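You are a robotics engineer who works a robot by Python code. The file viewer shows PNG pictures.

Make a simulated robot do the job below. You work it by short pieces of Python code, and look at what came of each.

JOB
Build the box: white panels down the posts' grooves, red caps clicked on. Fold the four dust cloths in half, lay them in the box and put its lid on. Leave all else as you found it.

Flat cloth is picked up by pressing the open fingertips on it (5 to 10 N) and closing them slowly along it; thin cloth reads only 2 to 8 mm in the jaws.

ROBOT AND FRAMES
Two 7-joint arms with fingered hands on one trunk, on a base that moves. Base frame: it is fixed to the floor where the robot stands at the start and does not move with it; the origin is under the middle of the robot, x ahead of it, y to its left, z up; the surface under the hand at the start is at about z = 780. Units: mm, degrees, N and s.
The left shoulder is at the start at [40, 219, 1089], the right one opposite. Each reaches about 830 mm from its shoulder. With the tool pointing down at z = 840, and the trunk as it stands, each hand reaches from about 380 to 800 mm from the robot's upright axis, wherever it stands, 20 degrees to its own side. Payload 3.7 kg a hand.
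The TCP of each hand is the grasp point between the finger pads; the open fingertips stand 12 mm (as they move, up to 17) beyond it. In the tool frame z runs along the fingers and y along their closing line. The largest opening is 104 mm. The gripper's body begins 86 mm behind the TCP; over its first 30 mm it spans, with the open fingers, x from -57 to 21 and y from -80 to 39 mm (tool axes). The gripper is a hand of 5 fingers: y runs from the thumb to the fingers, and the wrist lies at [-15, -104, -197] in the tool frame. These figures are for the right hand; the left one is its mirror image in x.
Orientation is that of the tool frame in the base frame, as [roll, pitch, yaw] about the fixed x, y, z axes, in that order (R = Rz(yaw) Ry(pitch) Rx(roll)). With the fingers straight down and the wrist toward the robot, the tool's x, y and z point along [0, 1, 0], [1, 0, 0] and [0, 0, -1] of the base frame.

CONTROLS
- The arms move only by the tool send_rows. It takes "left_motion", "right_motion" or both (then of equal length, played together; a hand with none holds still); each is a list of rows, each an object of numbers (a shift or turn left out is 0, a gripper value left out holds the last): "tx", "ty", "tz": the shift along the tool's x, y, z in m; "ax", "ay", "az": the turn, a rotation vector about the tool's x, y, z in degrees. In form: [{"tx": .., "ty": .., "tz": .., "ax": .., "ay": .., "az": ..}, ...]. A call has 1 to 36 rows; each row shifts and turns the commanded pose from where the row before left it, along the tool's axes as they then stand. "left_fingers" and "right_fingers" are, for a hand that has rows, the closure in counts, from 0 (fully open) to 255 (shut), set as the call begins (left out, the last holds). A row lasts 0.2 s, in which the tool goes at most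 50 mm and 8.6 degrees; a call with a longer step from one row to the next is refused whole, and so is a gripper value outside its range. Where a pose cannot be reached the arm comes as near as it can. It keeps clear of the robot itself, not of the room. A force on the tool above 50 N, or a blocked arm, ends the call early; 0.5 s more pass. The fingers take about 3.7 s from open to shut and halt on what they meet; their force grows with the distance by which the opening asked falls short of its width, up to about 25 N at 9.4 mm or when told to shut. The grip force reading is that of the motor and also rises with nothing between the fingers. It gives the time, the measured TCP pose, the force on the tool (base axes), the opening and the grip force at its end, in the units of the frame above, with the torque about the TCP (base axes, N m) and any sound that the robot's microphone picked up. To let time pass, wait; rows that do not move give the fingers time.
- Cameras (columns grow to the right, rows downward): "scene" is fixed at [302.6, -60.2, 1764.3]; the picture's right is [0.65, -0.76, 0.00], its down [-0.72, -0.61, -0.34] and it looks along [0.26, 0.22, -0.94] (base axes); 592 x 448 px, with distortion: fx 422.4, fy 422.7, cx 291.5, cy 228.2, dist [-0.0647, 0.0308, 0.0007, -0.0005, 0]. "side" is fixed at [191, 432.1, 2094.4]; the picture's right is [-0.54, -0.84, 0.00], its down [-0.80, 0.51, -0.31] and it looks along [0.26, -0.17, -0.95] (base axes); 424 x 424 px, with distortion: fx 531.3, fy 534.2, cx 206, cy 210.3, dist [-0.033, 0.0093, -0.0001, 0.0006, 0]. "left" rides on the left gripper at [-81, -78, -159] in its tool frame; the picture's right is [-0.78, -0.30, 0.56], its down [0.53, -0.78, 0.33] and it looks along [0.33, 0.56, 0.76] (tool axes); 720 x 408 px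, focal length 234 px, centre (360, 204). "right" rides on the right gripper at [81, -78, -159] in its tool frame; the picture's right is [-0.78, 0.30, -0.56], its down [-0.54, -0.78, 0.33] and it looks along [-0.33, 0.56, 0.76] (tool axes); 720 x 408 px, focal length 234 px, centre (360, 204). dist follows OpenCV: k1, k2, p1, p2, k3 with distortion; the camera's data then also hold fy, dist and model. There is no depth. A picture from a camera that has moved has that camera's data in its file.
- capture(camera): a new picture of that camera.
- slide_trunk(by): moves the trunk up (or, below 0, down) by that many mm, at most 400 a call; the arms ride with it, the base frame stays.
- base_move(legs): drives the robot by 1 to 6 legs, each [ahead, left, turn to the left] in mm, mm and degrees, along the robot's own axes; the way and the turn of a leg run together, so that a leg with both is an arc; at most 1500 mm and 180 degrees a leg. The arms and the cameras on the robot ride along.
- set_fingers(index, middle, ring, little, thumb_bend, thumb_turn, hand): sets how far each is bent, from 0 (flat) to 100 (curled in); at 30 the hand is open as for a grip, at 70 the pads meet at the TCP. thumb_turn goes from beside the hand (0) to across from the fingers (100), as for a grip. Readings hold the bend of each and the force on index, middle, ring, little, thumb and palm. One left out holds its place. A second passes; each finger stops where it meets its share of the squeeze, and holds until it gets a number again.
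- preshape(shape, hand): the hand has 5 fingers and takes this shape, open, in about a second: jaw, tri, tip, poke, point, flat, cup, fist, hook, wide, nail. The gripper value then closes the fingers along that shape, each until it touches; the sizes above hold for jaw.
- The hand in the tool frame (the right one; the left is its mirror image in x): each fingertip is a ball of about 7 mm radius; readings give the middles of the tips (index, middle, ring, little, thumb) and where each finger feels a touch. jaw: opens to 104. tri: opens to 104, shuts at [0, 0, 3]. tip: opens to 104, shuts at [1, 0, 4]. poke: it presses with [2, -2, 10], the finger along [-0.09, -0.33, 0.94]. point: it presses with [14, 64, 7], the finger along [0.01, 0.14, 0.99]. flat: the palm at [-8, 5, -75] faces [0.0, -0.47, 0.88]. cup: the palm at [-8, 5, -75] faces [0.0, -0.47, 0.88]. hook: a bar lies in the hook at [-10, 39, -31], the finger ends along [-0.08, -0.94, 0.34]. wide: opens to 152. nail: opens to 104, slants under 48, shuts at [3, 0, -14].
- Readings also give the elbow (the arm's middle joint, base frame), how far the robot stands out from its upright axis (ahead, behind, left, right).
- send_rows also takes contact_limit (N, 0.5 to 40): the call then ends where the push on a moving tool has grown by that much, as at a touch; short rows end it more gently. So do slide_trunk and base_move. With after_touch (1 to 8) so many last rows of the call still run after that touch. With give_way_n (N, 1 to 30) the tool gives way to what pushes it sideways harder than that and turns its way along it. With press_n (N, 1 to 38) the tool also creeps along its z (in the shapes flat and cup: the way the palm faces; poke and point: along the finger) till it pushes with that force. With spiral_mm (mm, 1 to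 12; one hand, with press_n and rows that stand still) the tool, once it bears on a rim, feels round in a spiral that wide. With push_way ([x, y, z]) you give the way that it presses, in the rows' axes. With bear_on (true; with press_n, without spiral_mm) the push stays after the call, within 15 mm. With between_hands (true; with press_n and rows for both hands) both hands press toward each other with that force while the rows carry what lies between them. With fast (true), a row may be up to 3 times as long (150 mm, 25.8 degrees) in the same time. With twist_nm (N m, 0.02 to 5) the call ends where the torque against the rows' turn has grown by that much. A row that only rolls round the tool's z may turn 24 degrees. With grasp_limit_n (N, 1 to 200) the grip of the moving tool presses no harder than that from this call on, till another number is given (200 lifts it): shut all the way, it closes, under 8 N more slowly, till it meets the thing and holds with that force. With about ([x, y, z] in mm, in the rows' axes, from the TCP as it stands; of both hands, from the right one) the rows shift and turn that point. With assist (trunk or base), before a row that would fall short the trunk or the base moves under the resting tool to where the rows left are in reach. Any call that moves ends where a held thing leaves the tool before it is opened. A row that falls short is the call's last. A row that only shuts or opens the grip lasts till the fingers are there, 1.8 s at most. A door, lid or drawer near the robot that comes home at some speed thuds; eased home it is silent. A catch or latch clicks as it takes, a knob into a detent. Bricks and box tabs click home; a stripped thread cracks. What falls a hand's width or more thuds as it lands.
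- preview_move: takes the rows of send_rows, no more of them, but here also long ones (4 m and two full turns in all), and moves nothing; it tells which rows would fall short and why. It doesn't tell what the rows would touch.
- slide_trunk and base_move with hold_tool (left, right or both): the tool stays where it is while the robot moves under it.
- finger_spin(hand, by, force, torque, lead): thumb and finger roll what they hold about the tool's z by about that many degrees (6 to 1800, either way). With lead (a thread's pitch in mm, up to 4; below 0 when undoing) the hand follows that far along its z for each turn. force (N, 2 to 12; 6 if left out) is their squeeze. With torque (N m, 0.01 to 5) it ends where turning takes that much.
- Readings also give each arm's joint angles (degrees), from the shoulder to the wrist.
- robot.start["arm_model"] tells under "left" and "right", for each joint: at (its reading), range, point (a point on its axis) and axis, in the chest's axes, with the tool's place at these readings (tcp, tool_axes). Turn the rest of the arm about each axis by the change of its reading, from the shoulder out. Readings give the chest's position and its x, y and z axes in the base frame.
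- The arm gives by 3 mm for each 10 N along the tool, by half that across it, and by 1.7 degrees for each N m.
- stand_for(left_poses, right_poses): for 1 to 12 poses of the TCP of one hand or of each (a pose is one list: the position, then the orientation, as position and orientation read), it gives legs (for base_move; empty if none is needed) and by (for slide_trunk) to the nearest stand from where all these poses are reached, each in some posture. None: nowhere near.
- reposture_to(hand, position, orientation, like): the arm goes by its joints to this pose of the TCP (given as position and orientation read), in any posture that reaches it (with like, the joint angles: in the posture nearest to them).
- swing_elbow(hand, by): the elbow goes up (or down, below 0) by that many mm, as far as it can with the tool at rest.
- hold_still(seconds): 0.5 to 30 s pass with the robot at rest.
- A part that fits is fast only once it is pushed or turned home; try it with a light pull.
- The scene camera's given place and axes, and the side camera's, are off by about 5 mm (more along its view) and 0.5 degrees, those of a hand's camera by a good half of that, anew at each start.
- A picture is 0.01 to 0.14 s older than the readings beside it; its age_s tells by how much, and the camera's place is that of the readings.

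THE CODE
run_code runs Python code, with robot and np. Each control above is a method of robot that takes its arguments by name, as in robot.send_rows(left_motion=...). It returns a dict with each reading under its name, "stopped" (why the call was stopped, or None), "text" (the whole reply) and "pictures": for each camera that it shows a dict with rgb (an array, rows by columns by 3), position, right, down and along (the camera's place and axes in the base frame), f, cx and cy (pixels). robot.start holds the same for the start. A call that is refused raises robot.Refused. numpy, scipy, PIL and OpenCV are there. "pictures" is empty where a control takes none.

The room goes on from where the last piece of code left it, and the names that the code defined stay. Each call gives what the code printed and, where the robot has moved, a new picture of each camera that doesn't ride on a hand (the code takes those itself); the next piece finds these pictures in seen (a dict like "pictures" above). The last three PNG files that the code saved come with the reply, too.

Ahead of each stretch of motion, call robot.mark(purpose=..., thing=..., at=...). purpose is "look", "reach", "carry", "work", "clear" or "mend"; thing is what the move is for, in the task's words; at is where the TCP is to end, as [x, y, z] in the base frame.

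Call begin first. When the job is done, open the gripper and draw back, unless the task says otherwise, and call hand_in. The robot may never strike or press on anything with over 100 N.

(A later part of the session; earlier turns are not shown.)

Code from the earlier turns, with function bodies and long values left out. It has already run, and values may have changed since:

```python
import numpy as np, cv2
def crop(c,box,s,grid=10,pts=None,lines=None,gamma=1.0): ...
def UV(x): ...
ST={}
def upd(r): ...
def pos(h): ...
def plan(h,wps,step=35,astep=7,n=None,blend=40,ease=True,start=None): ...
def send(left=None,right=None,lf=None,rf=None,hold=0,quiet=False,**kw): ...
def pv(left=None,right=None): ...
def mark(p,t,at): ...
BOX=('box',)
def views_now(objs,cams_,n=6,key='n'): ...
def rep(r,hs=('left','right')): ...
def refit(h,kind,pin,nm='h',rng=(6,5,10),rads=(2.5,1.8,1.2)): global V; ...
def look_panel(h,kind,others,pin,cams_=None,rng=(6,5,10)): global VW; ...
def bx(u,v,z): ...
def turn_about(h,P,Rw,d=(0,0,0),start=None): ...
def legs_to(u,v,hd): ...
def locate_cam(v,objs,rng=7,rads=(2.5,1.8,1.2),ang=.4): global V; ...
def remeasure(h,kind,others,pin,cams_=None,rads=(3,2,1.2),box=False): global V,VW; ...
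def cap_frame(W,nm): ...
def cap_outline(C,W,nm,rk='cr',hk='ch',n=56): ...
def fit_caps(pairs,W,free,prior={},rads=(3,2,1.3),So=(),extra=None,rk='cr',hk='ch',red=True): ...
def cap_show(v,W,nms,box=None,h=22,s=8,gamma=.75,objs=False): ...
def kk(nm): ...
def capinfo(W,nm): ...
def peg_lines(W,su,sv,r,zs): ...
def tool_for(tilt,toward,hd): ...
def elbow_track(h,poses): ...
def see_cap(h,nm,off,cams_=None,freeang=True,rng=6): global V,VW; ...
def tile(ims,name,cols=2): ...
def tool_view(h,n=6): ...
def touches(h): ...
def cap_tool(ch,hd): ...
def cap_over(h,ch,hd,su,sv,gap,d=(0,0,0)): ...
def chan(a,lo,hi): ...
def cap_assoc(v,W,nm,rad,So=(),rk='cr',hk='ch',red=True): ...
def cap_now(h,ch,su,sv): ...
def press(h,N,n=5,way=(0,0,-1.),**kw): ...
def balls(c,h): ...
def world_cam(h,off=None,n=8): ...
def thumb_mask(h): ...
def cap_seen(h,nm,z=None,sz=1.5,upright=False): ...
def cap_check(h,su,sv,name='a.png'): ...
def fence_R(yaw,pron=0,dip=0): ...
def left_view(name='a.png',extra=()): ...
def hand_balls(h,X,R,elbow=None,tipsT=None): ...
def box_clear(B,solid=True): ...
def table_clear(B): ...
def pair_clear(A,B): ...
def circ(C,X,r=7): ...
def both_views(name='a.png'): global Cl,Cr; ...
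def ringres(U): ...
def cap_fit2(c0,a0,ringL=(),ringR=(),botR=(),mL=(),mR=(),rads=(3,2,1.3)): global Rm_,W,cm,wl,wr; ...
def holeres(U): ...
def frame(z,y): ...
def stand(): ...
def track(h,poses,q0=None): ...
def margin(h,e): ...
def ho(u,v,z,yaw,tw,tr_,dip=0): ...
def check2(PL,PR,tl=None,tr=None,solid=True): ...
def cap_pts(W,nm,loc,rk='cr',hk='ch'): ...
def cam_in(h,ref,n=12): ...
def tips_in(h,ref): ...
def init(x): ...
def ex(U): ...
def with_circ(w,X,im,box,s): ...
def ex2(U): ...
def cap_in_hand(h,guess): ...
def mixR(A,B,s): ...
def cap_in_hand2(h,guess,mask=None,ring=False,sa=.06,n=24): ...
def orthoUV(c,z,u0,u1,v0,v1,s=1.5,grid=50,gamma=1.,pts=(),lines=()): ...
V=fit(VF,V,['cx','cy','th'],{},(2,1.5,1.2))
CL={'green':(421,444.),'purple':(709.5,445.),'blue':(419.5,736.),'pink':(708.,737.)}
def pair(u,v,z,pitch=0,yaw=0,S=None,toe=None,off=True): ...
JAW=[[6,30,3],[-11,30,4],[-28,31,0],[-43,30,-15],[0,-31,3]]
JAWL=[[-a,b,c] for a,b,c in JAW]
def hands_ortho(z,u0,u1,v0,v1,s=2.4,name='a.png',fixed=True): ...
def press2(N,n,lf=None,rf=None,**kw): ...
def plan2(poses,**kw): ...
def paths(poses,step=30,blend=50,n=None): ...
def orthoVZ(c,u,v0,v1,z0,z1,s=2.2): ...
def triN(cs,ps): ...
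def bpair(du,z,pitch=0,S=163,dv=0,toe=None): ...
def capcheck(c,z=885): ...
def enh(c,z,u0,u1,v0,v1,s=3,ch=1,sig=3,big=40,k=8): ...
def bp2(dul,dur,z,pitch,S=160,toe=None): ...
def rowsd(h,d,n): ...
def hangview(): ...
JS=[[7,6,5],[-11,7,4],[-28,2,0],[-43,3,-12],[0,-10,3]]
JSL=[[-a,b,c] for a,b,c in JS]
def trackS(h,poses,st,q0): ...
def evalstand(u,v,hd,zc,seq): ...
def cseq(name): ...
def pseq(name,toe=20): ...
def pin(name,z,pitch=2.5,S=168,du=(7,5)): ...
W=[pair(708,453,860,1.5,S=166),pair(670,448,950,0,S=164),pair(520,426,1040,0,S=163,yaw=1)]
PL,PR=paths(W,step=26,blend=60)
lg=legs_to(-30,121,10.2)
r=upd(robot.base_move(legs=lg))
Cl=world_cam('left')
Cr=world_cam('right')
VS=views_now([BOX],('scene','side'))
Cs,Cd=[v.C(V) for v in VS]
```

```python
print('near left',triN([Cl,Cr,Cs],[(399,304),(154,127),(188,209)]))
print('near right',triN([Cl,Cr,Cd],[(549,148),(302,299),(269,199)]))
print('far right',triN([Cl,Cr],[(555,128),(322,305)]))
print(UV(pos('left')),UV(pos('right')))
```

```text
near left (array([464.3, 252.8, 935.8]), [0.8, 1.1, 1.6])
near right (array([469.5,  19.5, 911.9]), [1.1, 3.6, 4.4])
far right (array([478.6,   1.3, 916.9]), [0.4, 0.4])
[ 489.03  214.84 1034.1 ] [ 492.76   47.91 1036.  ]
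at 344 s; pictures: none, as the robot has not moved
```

```python
W=[bpair(78,990,4,S=162),bpair(82,943,6,S=162),bpair(70,929,5,S=162),bpair(50,915,3,S=162),bpair(14,888,-1,S=162)]
PL,PR=paths(W,step=15,blend=12)
check2(PL,PR,JSL,JS,solid=False)
r=send(left=PL,right=PR)
Cl,Cr=hands_ortho(814,330,510,-25,290,2.8)
tile([crop(Cl,(250,20,650,370),2.2,grid=0,gamma=.7),crop(Cr,(70,20,470,370),2.2,grid=0,gamma=.7)],'b.png')
```

```text
rows: boxL boxR tabL tabR pair errL errR elbL elbR
[[ 140  129  115  101   87   74   61   50   43   39   36   35   35   34]
 [ 141  130  116  102   89   75   62   51   43   39   37   36   35   35]
 [ 239  227  213  198  184  169  155  143  134  125  117  108  101   98]
 [ 240  229  214  200  185  171  156  144  135  126  118  109  102   99]
 [  13   14   15   16   16   16   16   16   16   16   16   16   16   16]
 [   0    0    0    0    0    0    0    0    0    0    0    0    0    0]
 [   0    0    0    0    0    0    0    0    0    0    0    0    0    0]
 [1185 1180 1172 1165 1158 1151 1144 1139 1136 1133 1130 1127 1125 1123]
 [1155 1149 1142 1134 1127 1119 1112 1107 1103 1100 1097 1093 1090 1089]]
[ 247.02  542.71 1123.32    0.     98.62   42.6  -100.7   120.63   60.2   -64.84   66.89] [ 271.84 -287.23 1088.92    0.     90.08   40.73  -90.48  119.93 -122.05   71.98 -115.36]
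t=347.8 left p=[387.7 282.  887.6] uv=[427.04 217.88] head=-10.01 z=[-0.014, -0.006, -1.0] F=[-0.2, -0.1, -0.6] M=[-0.01, -0.07, 0.01] w=0.0 gf=24.8 ff=[0.0, 0.0, 0.1, 0.1, 0.0, 0.1] q=[98.5, 42.5, -100.3, 120.9, 59.8, -65.0, 67.1]
t=347.8 right p=[416.9 116.6 888.1] uv=[430.01  49.95] head=29.90 z=[-0.014, -0.004, -1.0] F=[-0.2, 0.3, -0.3] M=[-0.03, -0.04, -0.05] w=0.0 gf=24.6 ff=[0.0, 0.0, 0.1, 0.0, 0.0, 0.0] q=[89.5, 41.2, -89.7, 120.4, -122.6, 72.5, -115.4]
  > left joints allow a turn about the tool's z of: [210.0, -120.0]
  > right joints allow a turn about the tool's z of: [320.0, -30.0]
  elbow left [ 246.3   545.08 1122.2 ]
  elbow right [ 270.34 -286.92 1086.9 ]
at 348 s; pictures: scene, side, a.png, b.png
```

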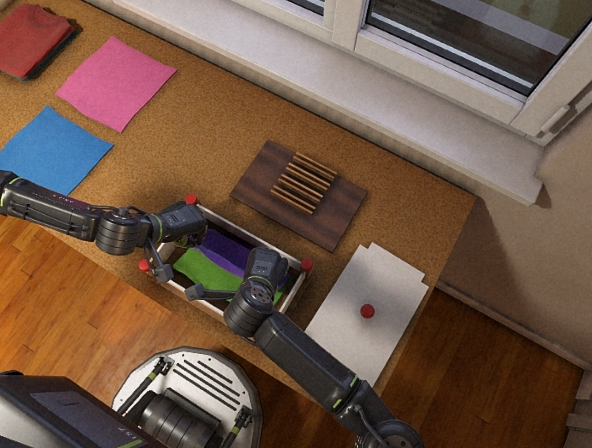

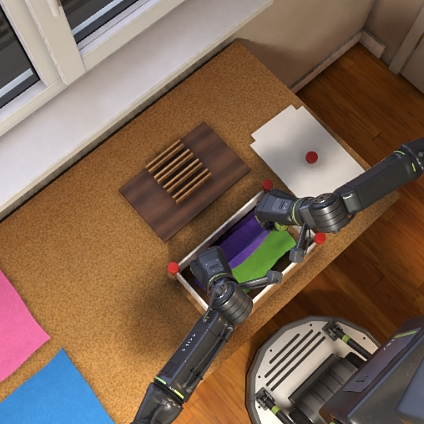

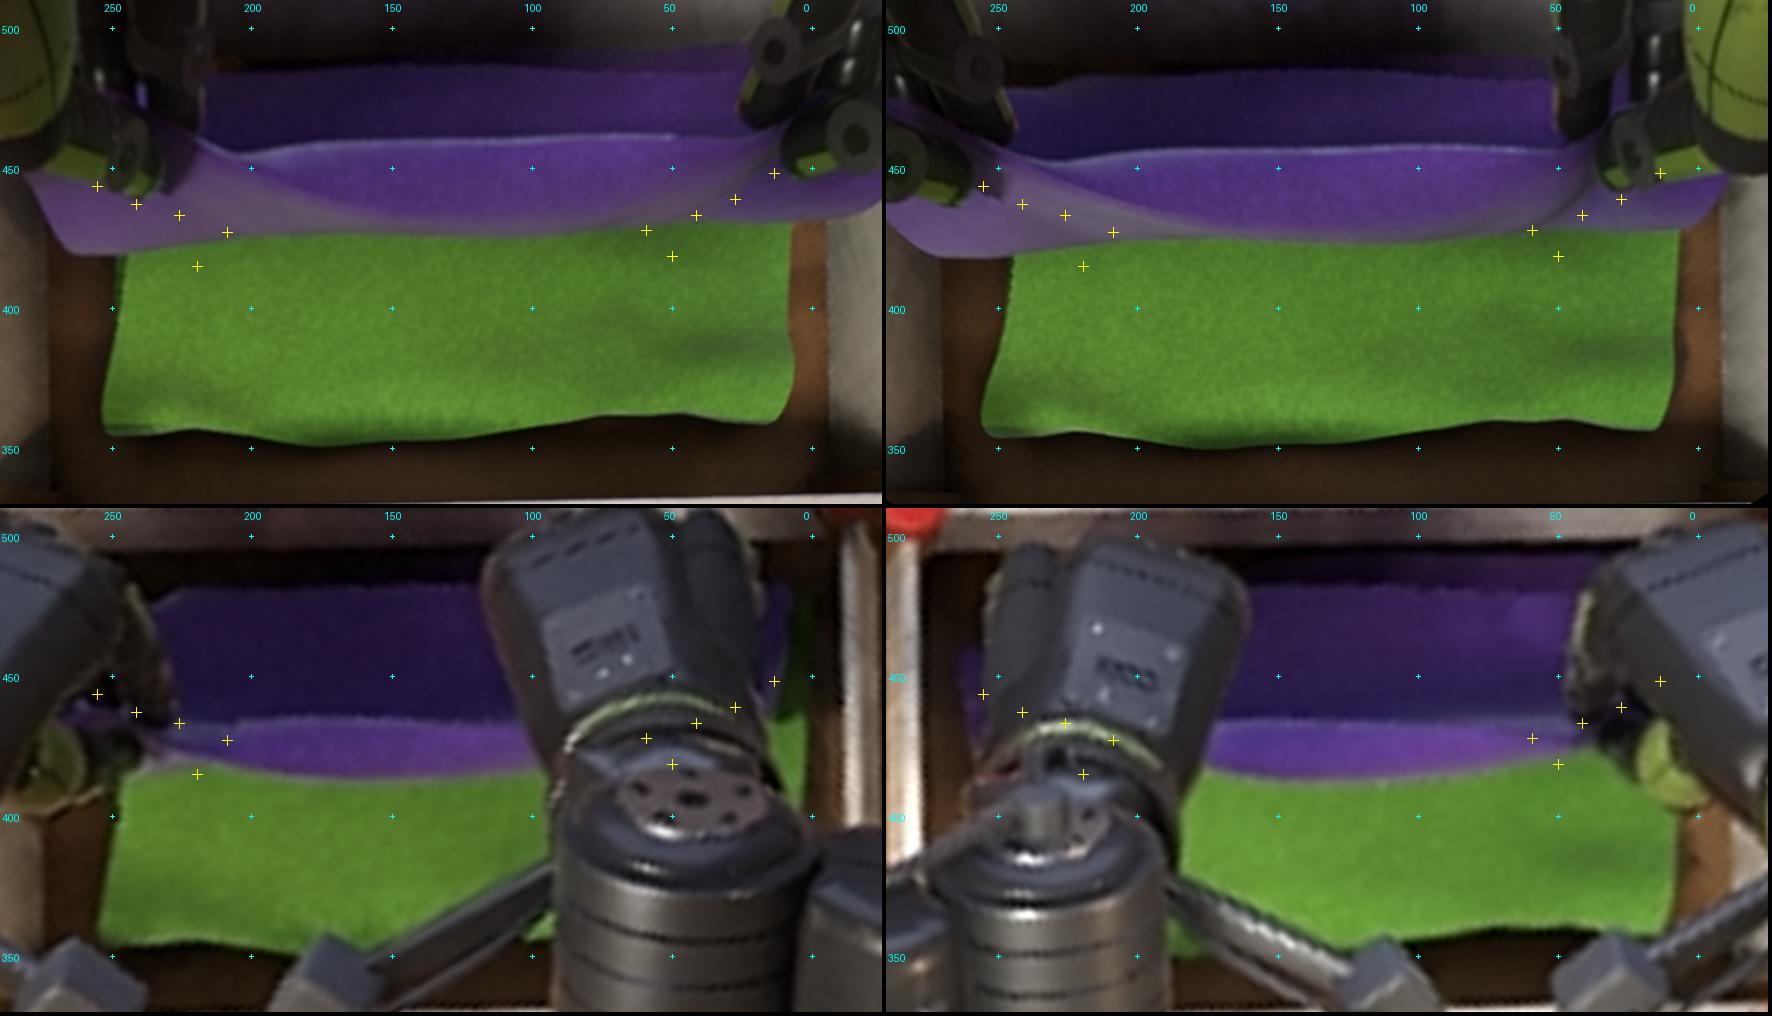

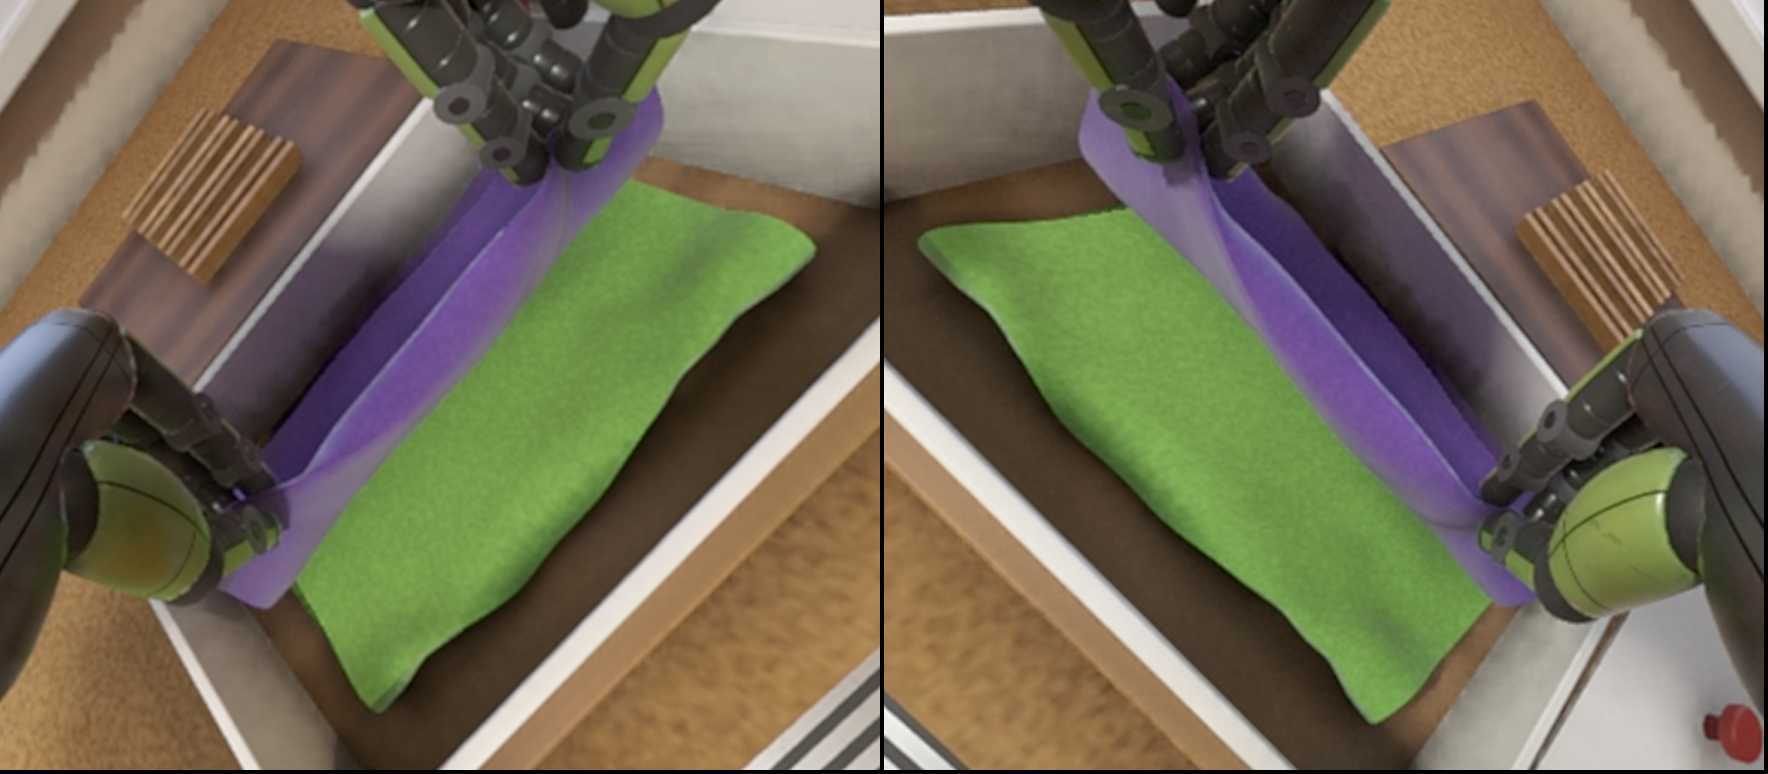

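```python
def boxview(z,g=.5,u0=330,u1=515,n=12,name='a.png'):
    global Cl,Cr,Cs,Cd
    Cl=world_cam('left',n=n);Cr=world_cam('right',n=n);VS=views_now([BOX],('scene','side'),n);Cs,Cd=[v.C(V) for v in VS]
    tile([orthoUV(c,z,u0,u1,-25,290,2.9,gamma=g) for c in(Cl,Cr,Cs,Cd)],name)
boxview(814,.45,u0=390,n=20)
```

```text
at 348 s; pictures: a.png
```

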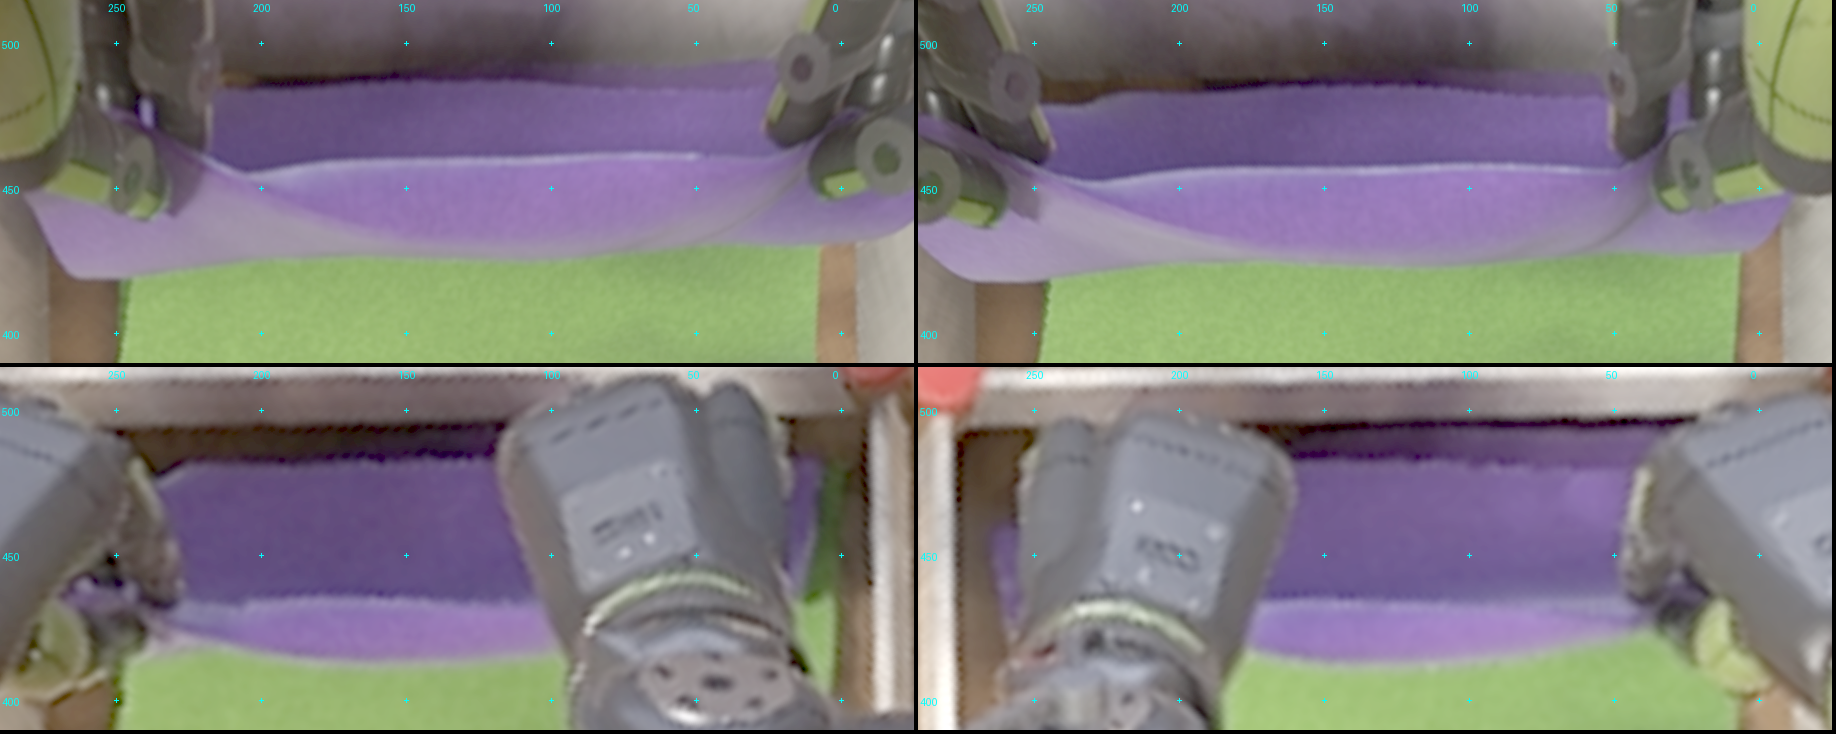

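```python
W=[bpair(-16,864,-6,S=162),bpair(-45,839,-11,S=162)]
PL,PR=paths(W,step=12,blend=12)
check2(PL,PR,JAWL,JAW,solid=False)
r=send(left=PL,right=PR)
boxview(818,.5)
tile([crop(Cl,(250,20,650,370),2.2,grid=0,gamma=.6),crop(Cr,(70,20,470,370),2.2,grid=0,gamma=.6)],'b.png')
```

```text
rows: boxL boxR tabL tabR pair errL errR elbL elbR
[[  30   30   31   30   28   19   12    6    3]
 [  31   31   32   30   28   19   12    6    3]
 [  95   90   83   75   68   60   53   47   44]
 [  96   90   83   76   69   61   54   48   45]
 [  16   16   16   16   16   16   16   16   16]
 [   0    0    0    0    0    0    0    0    0]
 [   0    0    0    0    0    0    0    0    0]
 [1121 1120 1117 1115 1112 1109 1107 1104 1103]
 [1085 1083 1081 1078 1075 1072 1069 1067 1065]]
[ 246.33  545.99 1102.79    0.     93.96   43.2  -102.99  124.96   62.65  -65.47   70.18] [ 267.02 -291.12 1065.37    0.     84.72   41.73  -92.22  124.33 -119.43   73.06 -111.97]
t=350.0 left p=[329.4 271.4 838.1] uv=[367.8  216.53] head=-10.17 z=[-0.187, -0.033, -0.982] F=[0.2, -0.1, -0.2] M=[0.0, -0.02, 0.0] w=0.0 gf=24.7 ff=[0.0, 0.1, 0.0, 0.1, 0.0, 0.0] q=[93.3, 43.0, -102.0, 125.1, 62.3, -66.4, 70.3]
t=350.0 right p=[358.  106.1 839.7] uv=[370.19  48.79] head=30.43 z=[-0.191, -0.03, -0.981] F=[0.3, 0.2, -0.2] M=[-0.01, 0.0, 0.01] w=0.0 gf=24.9 ff=[0.0, 0.1, 0.0, 0.0, 0.1, 0.0] q=[84.6, 42.4, -91.7, 124.9, -119.3, 73.0, -112.0]
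  > left joints allow a turn about the tool's z of: [220.0, -140.0]
  > right joints allow a turn about the tool's z of: [320.0, -40.0]
  elbow left [ 246.63  547.15 1100.1 ]
  elbow right [ 264.6  -291.89 1064.9 ]
at 350 s; pictures: scene, side, a.png, b.png
```

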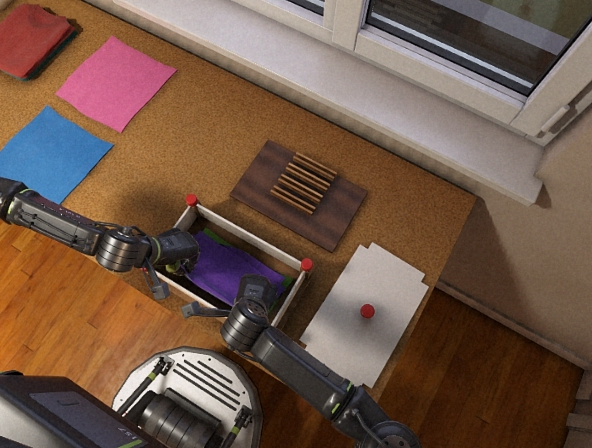

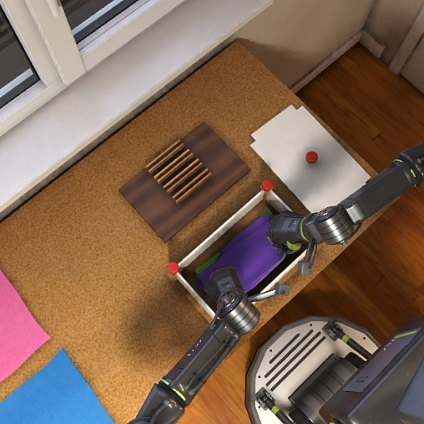

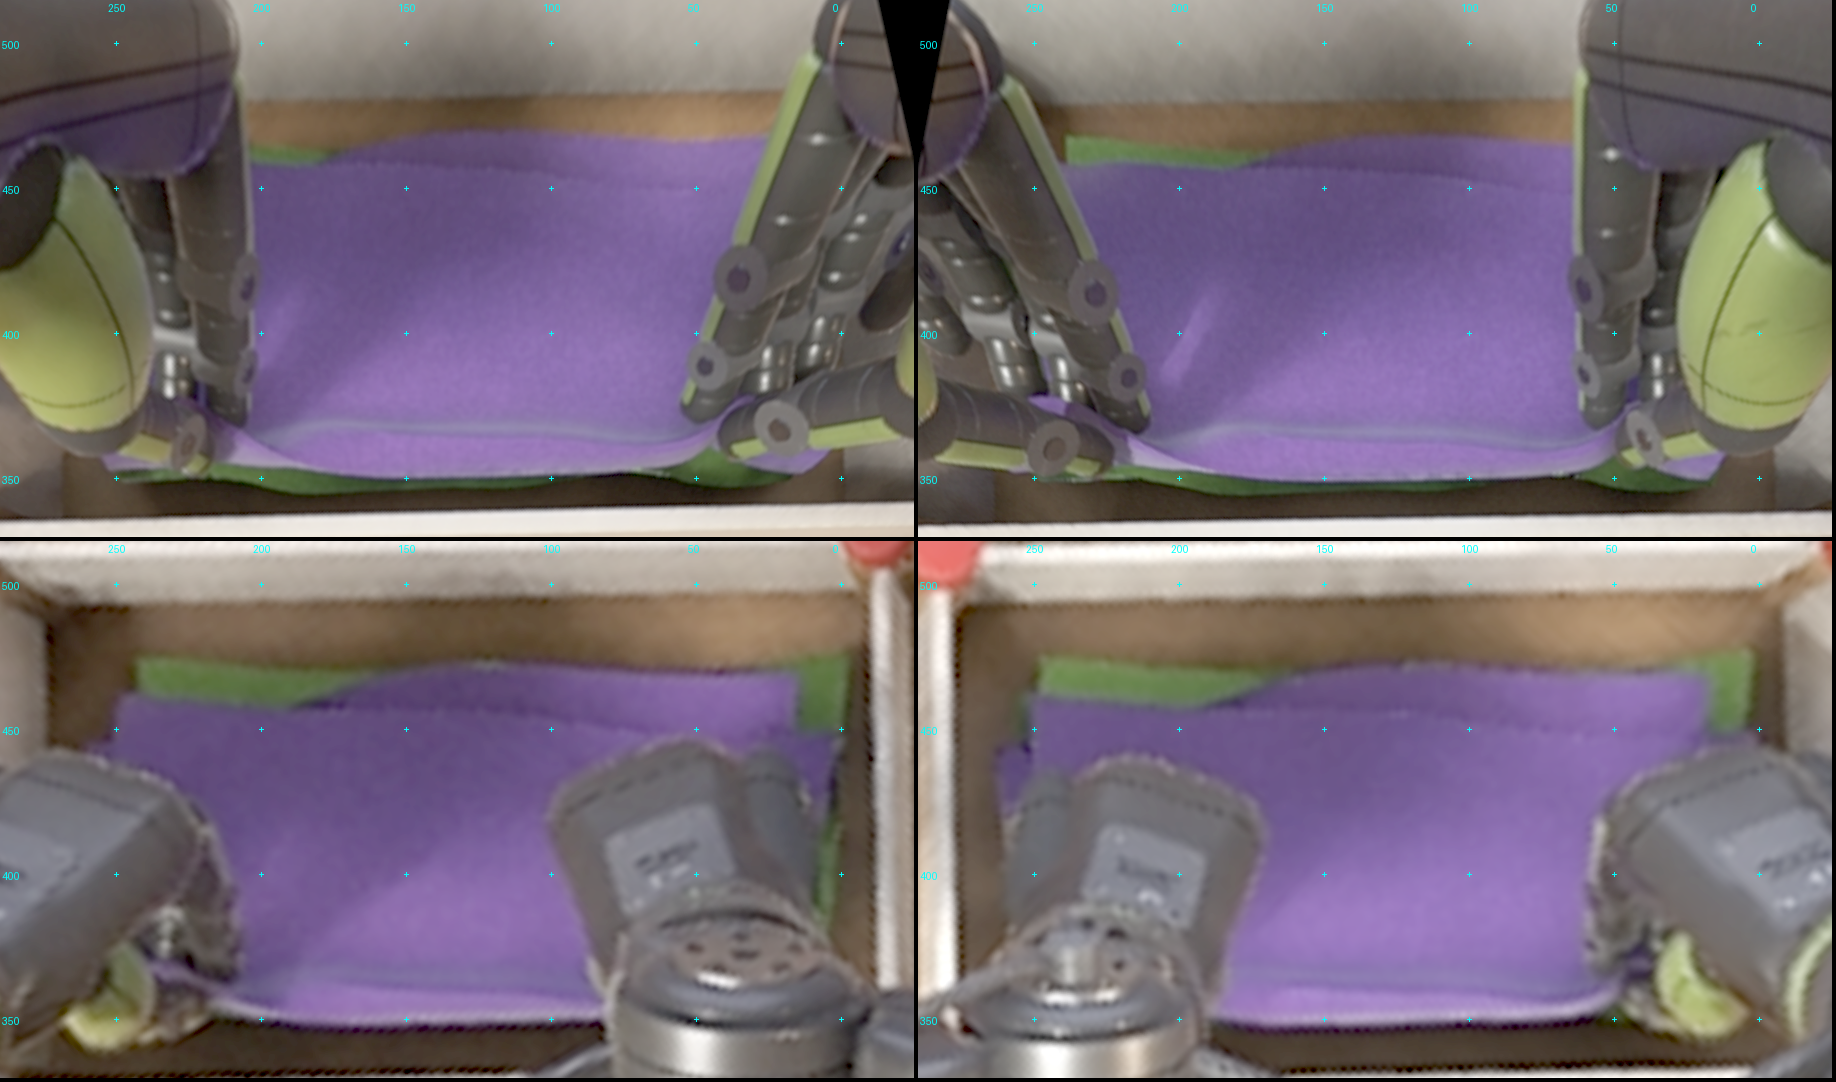

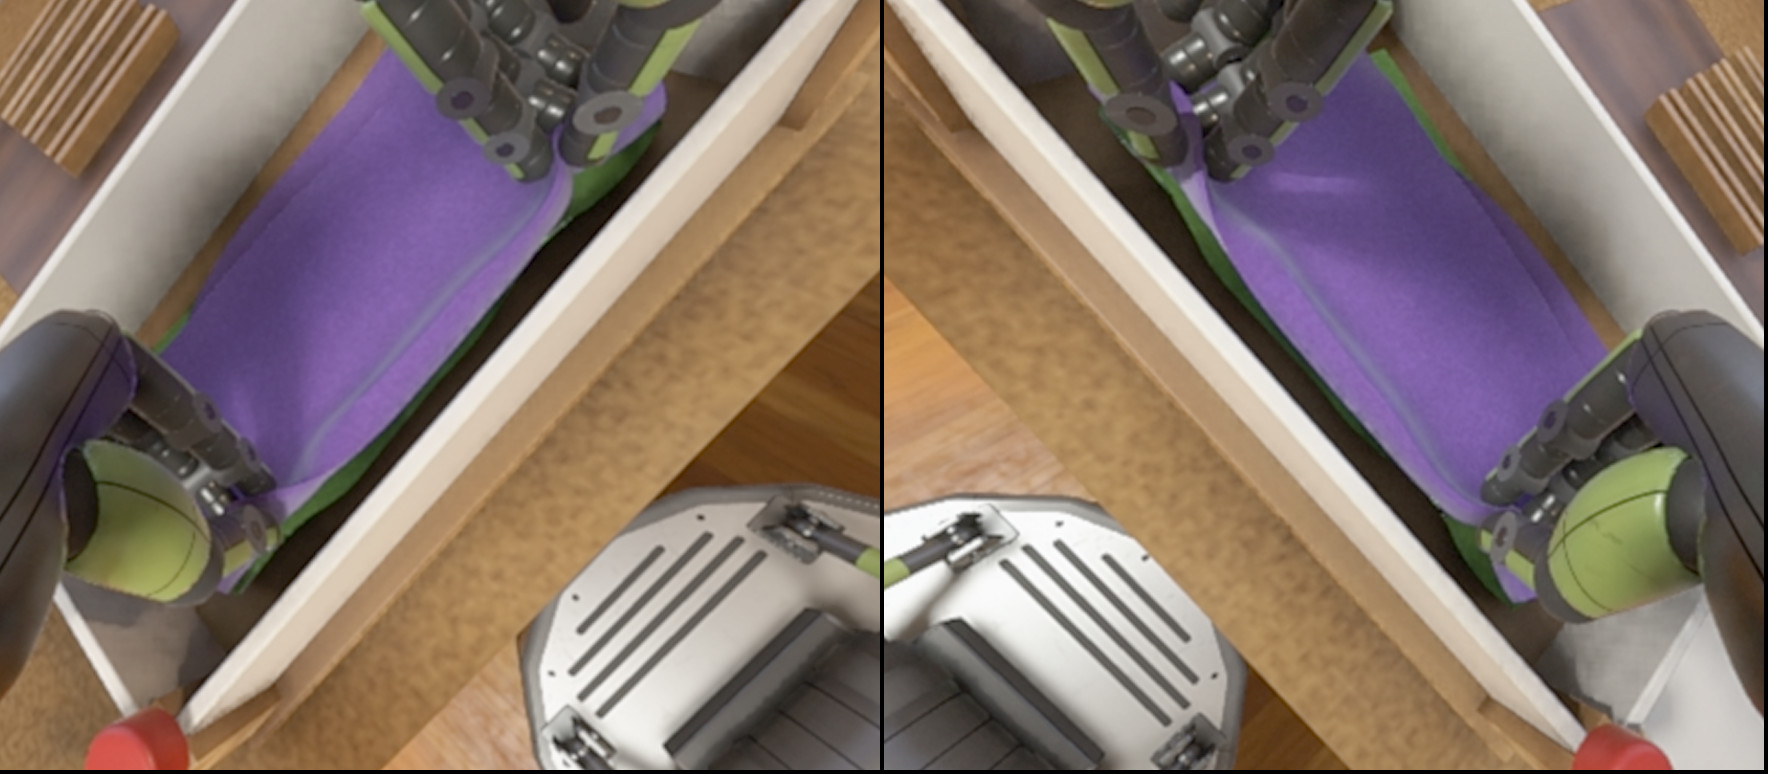

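```python
def release(du,z,S=162):
    P0=[bpair(du,z,-11,S=S),bpair(du+1,z,-11,S=S),bpair(du+3,z+1,-11,S=S),bpair(du+5,z+2,-11,S=S)]
    W=[bpair(du+8,z+30,-8,S=S),bpair(-15,925,0,S=166)]
    n=max(len(plan(h,[w[i] for w in W],step=22,blend=30,start=P0[-1][i])) for i,h in enumerate(('left','right')))
    return [[p[i] for p in P0]+plan(h,[w[i] for w in W],n=n,blend=30,start=P0[-1][i]) for i,h in enumerate(('left','right'))]
PL,PR=release(-45,839)
mark('clear','purple dust cloth',PR[-1][0])
check2(PL,PR,JAWL,JAW,solid=False)
r=send(left=PL,right=PR,lf=134,rf=134)
boxview(818,.55,u0=315)
```

```text
rows: boxL boxR tabL tabR pair errL errR elbL elbR
[[   3    4    6    8    8   11   23   40   52   57]
 [   3    4    6    8    8   11   23   40   52   57]
 [  44   44   45   46   54   71   92  112  128  135]
 [  45   45   46   47   55   72   92  113  129  136]
 [  16   16   16   16   16   16   17   18   19   20]
 [   0    0    0    0    0    0    0    0    0    0]
 [   0    0    0    0    0    0    0    0    0    0]
 [1100 1100 1100 1101 1105 1112 1121 1129 1136 1139]
 [1064 1065 1065 1066 1070 1077 1086 1095 1102 1105]]
[ 235.87  551.98 1138.76    0.    102.25   44.72  -96.86  127.14   63.88  -70.14   68.88] [ 264.76 -294.26 1104.96    0.     93.42   42.45  -86.68  126.44 -118.28   77.44 -112.85]
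t=352.4 left p=[358.6 278.7 925.6] uv=[397.78 219.17] head=-9.80 z=[-0.008, 0.003, -1.0] F=[0.1, -0.4, -0.3] M=[0.04, -0.01, 0.03] w=49.5 gf=0.1 ff=[0.1, 0.1, 0.1, 0.0, 0.0, 0.1] q=[103.0, 44.0, -96.8, 126.8, 65.0, -70.7, 68.9]
t=352.4 right p=[388.3 109.  926.4] uv=[400.57  46.91] head=30.10 z=[0.003, -0.002, -1.0] F=[-0.4, 0.2, -0.4] M=[-0.01, -0.08, -0.04] w=49.8 gf=0.1 ff=[0.0, 0.0, 0.1, 0.1, 0.1, 0.0] q=[94.4, 42.9, -87.1, 127.0, -118.0, 77.3, -112.6]
  > left joints allow a turn about the tool's z of: [220.0, -140.0]
  > right joints allow a turn about the tool's z of: [320.0, -40.0]
  elbow left [ 237.17  550.68 1140.8 ]
  elbow right [ 263.38 -293.82 1109.2 ]
at 352 s; pictures: scene, side, a.png
```

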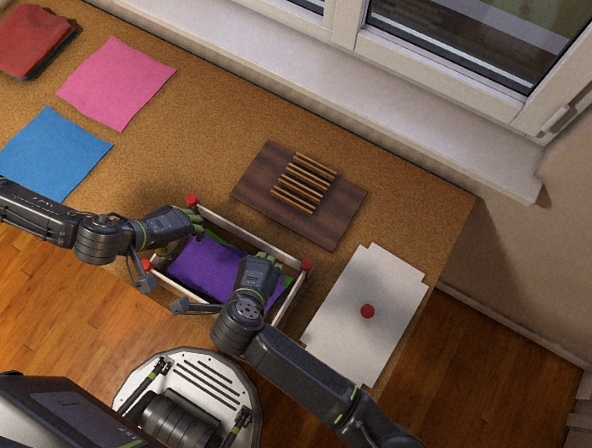

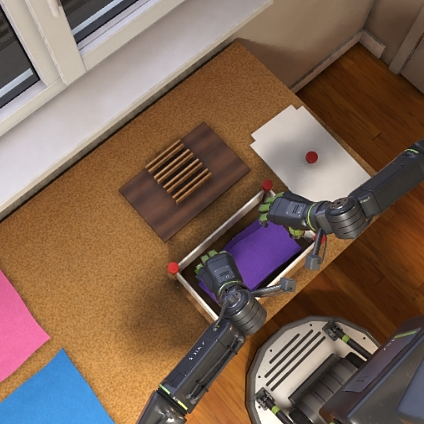

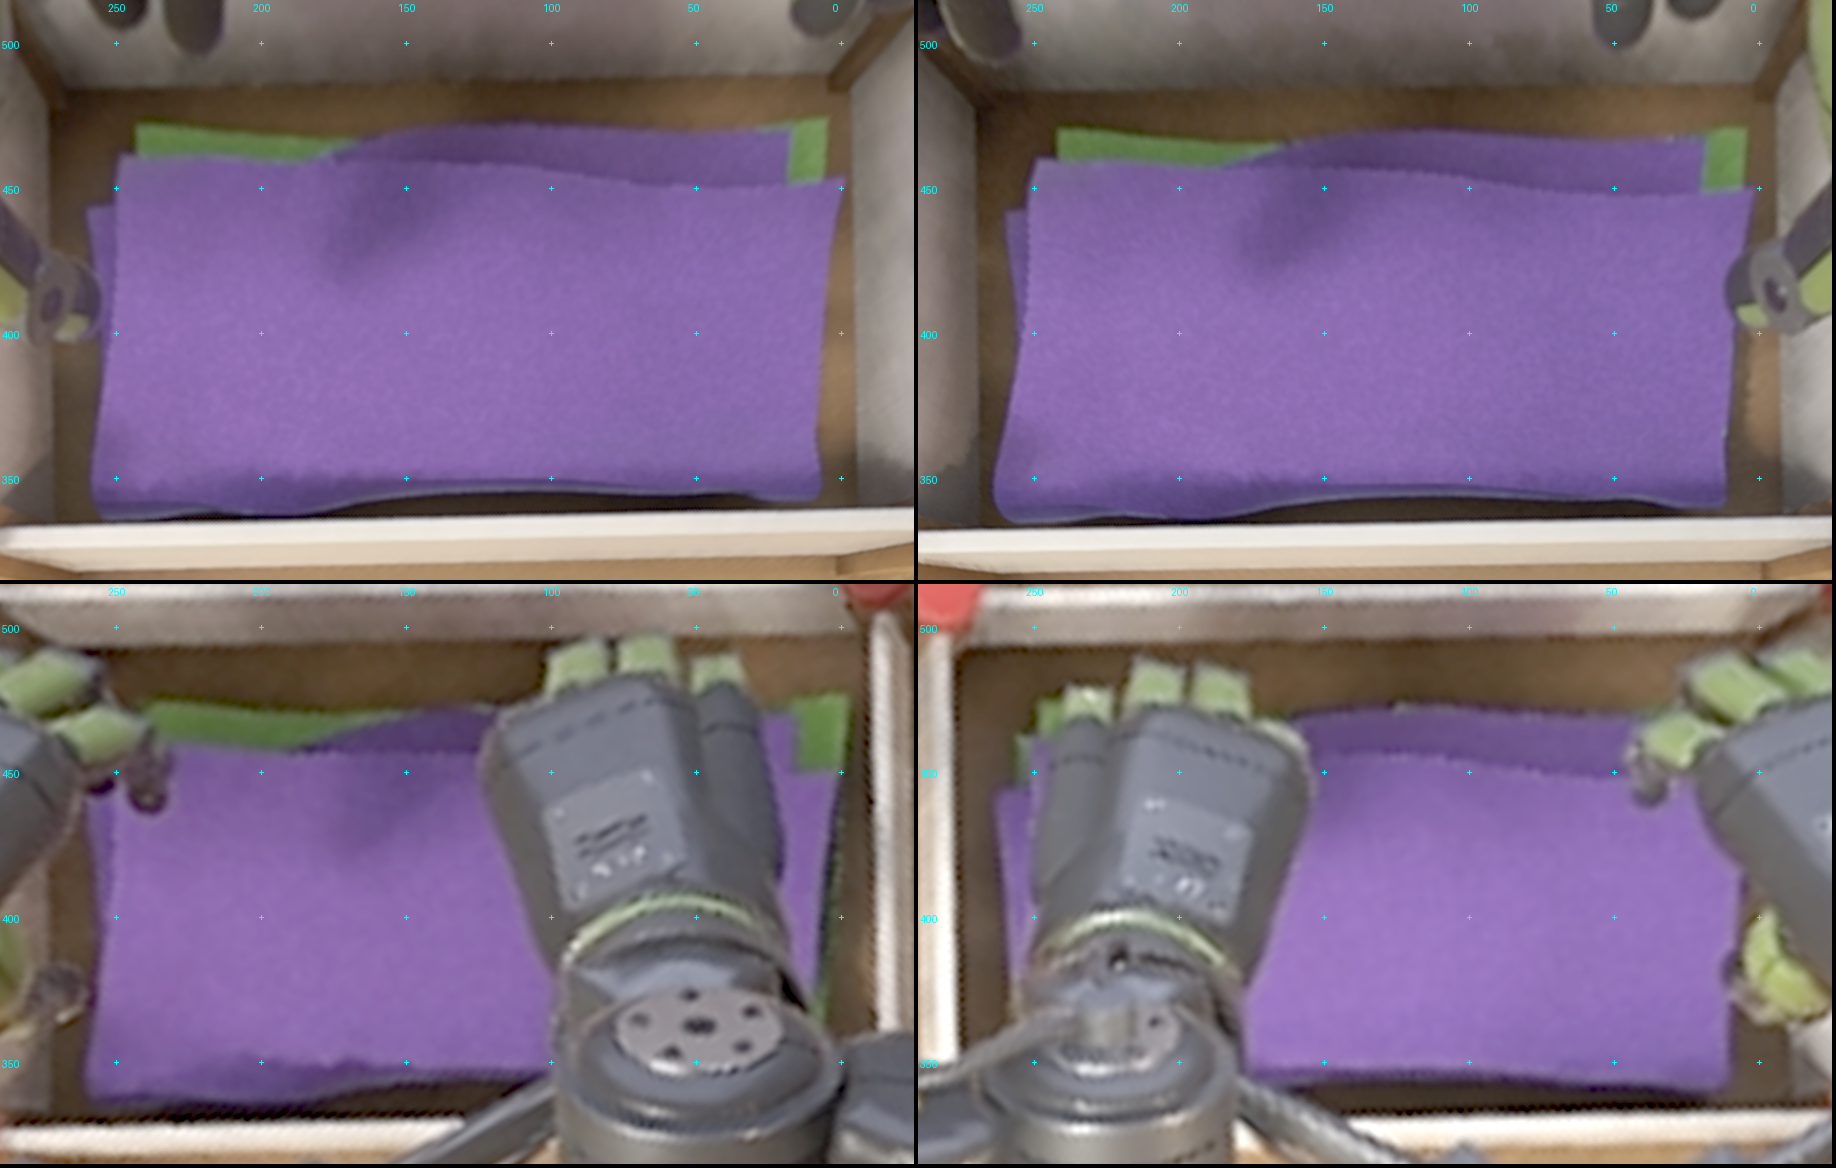

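```python
mark('reach','blue dust cloth',pin('blue',793)[1][0])
lg=legs_to(-30,722,10.1);print(lg)
r=upd(robot.base_move(legs=lg));rep(r);print(ST['robot x, y, heading'],UV(np.r_[ST['robot x, y, heading'][:2],0]))
Cl,Cr=hands_ortho(783,270,580,580,890,2.2)
```

```text
[[13.1, 604.0, 0.0]]
t=356.1 left p=[266.9 868.2 924.9] uv=[399.43 815.76] head=-10.00 z=[-0.005, 0.001, -1.0] F=[-0.4, 0.0, -0.2] M=[-0.01, -0.07, 0.02] w=49.5 gf=0.0 ff=[0.0, 0.0, 0.0, 0.0, 0.0, 0.0] q=[102.8, 44.2, -96.8, 127.0, 64.5, -70.5, 69.2]
t=356.1 right p=[295.6 698.8 925.8] uv=[401.28 643.95] head=29.90 z=[0.002, -0.003, -1.0] F=[-0.2, 0.4, -0.3] M=[-0.04, -0.04, -0.04] w=49.8 gf=0.1 ff=[0.0, 0.1, 0.1, 0.0, 0.0, 0.0] q=[94.3, 42.9, -87.1, 127.0, -118.0, 77.3, -112.5]
  elbow left [ 239.89 1149.63 1140.1 ]
  elbow right [ 263.85  304.27 1108.  ]
[-141.3, 701.7, 9.9] [-29.79 715.17   0.  ]
at 356 s; pictures: scene, side, a.png
```

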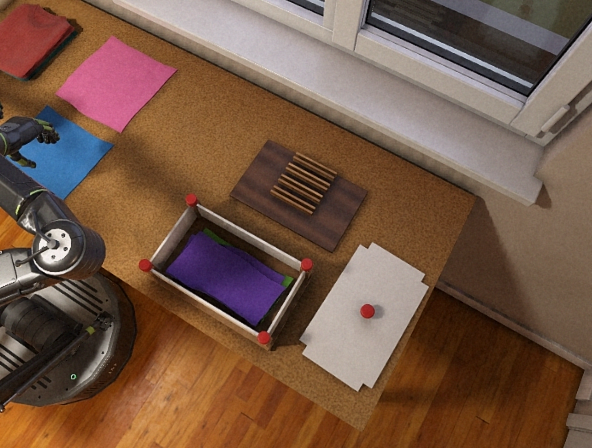

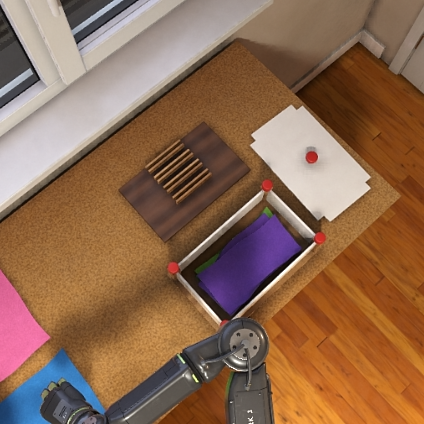

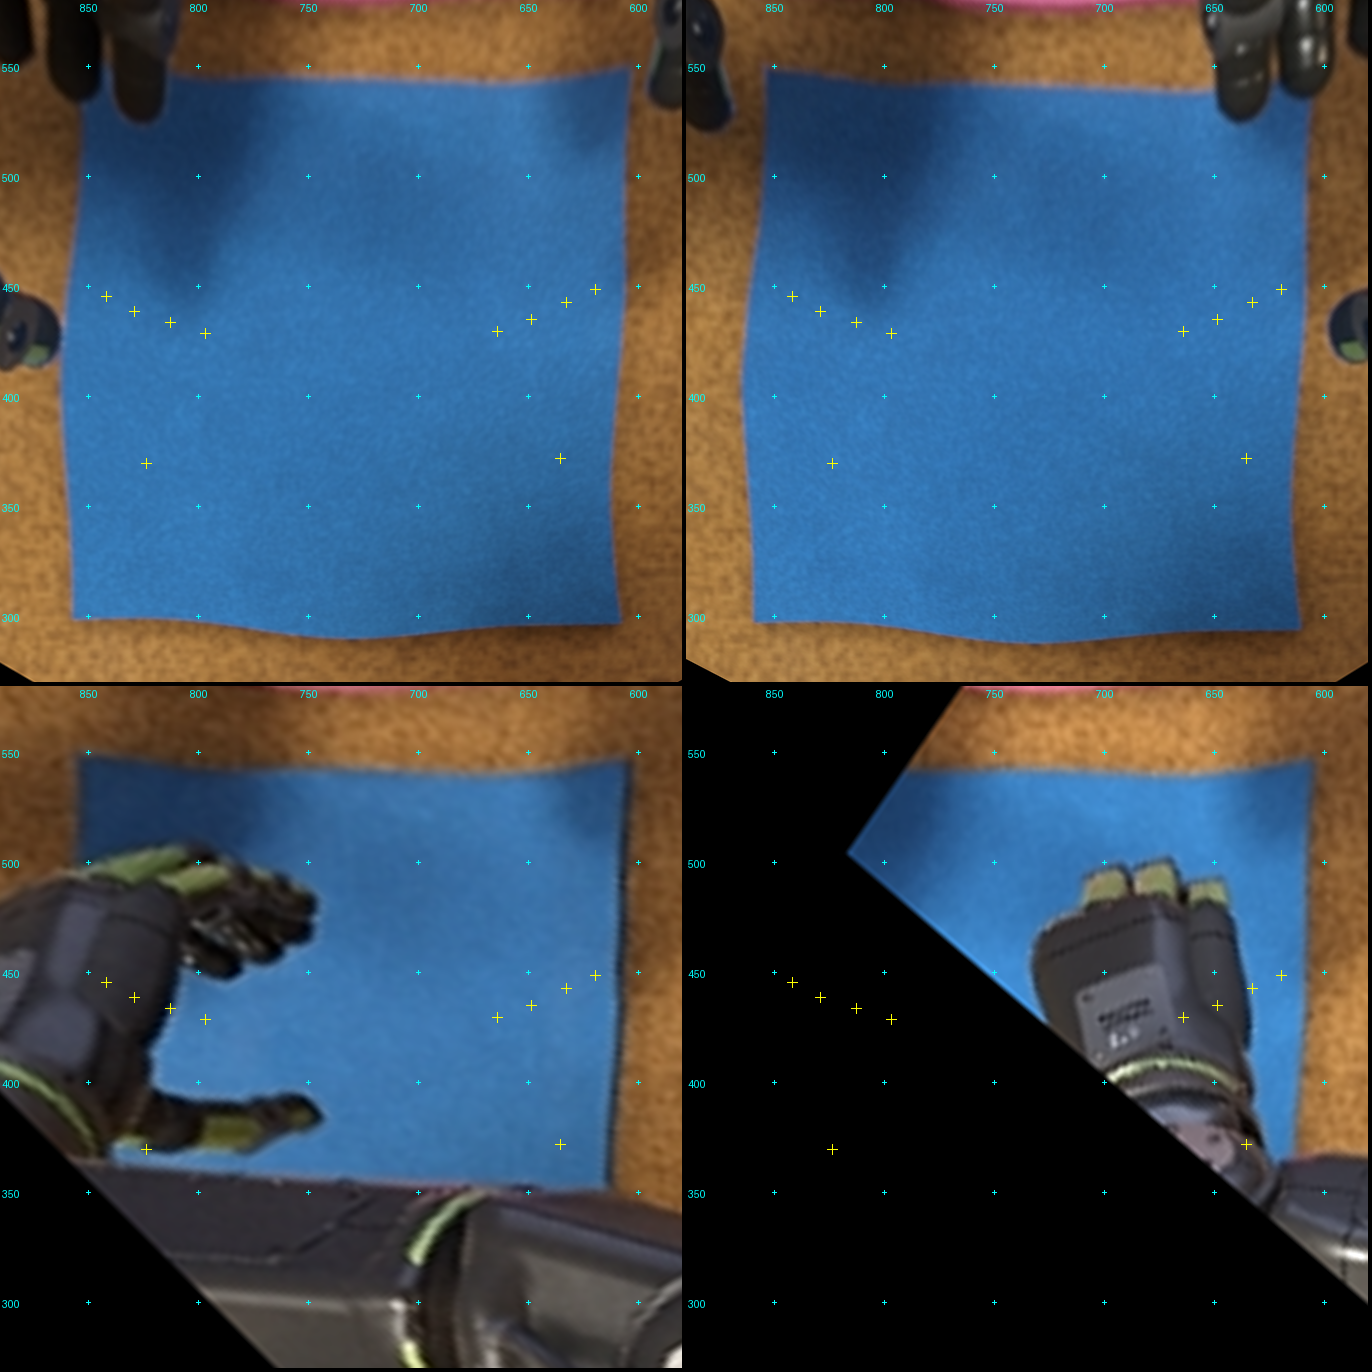

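```python
CL['blue']=(419.5,734.)
W=[pin('blue',850,1,du=(3.5,-1)),pin('blue',796.5,1,du=(3.5,-1))]
PL,PR=paths(W,step=22,blend=30)
check2(PL,PR,JAWL,JAW)
r=send(left=PL,right=PR,hold=1)
mark('work','blue dust cloth: pinch up its midline',pos('right'))
r=press2(7,4)
Cl,Cr=hands_ortho(783,270,580,580,890,2.2,fixed=False)
```

```text
rows: boxL boxR tabL tabR pair errL errR elbL elbR
[[ 484  479  474  469  465  460  457  455]
 [ 161  152  141  130  120  109  101   97]
 [ 128  112   92   72   52   31   15    6]
 [ 128  112   92   72   52   32   15    7]
 [  19   20   21   21   22   22   22   22]
 [   0    0    0    0    0    0    0    0]
 [   0    0    0    0    0    0    0    0]
 [1135 1127 1116 1105 1094 1082 1073 1068]
 [1103 1094 1084 1073 1061 1050 1042 1037]]
[ 248.63 1143.23 1068.46    0.     86.25   43.13 -105.77  120.28   40.74  -59.54   72.87] [ 267.36  312.25 1037.13    0.     78.89   40.33  -97.23  120.91 -141.18   67.76 -107.26]
t=358.8 left p=[288.2 878.4 795.7] uv=[422.06 822.5 ] head=-11.01 z=[0.018, 0.004, -1.0] F=[-0.1, 0.1, -0.3] M=[-0.03, -0.03, 0.0] w=49.5 gf=0.0 ff=[0.0, 0.0, 0.0, 0.0, 0.0, 0.1] q=[85.7, 43.0, -105.1, 120.5, 40.4, -60.2, 72.8]
t=358.8 right p=[312.7 705.2 797.6] uv=[419.17 647.6 ] head=28.81 z=[0.019, 0.002, -1.0] F=[-0.1, 0.1, -0.2] M=[-0.01, -0.03, -0.02] w=49.8 gf=0.1 ff=[0.0, 0.1, 0.1, 0.0, 0.0, 0.0] q=[78.4, 40.9, -96.6, 121.3, -141.6, 68.1, -107.4]
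  > left joints allow a turn about the tool's z of: [40.0, -120.0]
  > right joints allow a turn about the tool's z of: [310.0, -40.0]
  elbow left [ 248.2  1145.17 1066.1 ]
  elbow right [ 265.4   313.44 1036.8 ]
t=360.1 left p=[288.3 877.6 793.5] uv=[422.04 821.7 ] head=-11.11 z=[0.018, 0.003, -1.0] F=[-1.2, 0.6, 8.3] M=[0.1, 0.11, 0.05] w=48.8 gf=0.1 ff=[0.1, 0.1, 0.0, 0.0, 0.0, 0.1] q=[85.3, 42.7, -105.1, 120.0, 40.1, -60.0, 72.7]
t=360.1 right p=[312.8 705.1 793.9] uv=[419.25 647.49] head=28.81 z=[0.019, 0.002, -1.0] F=[-0.9, -0.2, 7.5] M=[-0.12, 0.14, -0.05] w=50.2 gf=0.1 ff=[0.0, 0.1, 0.0, 0.0, 0.0, 0.0] q=[77.9, 40.8, -96.8, 120.7, -142.0, 67.6, -107.5]
  > left_mean force: [-0.71, 0.39, 5.09]
  > right_mean force: [-0.43, -0.11, 5.22]
  > left joints allow a turn about the tool's z of: [40.0, -120.0]
  > right joints allow a turn about the tool's z of: [310.0, -40.0]
  elbow left [ 248.83 1144.06 1064.1 ]
  elbow right [ 265.38  313.34 1035.1 ]
at 360 s; pictures: scene, side, a.png
```

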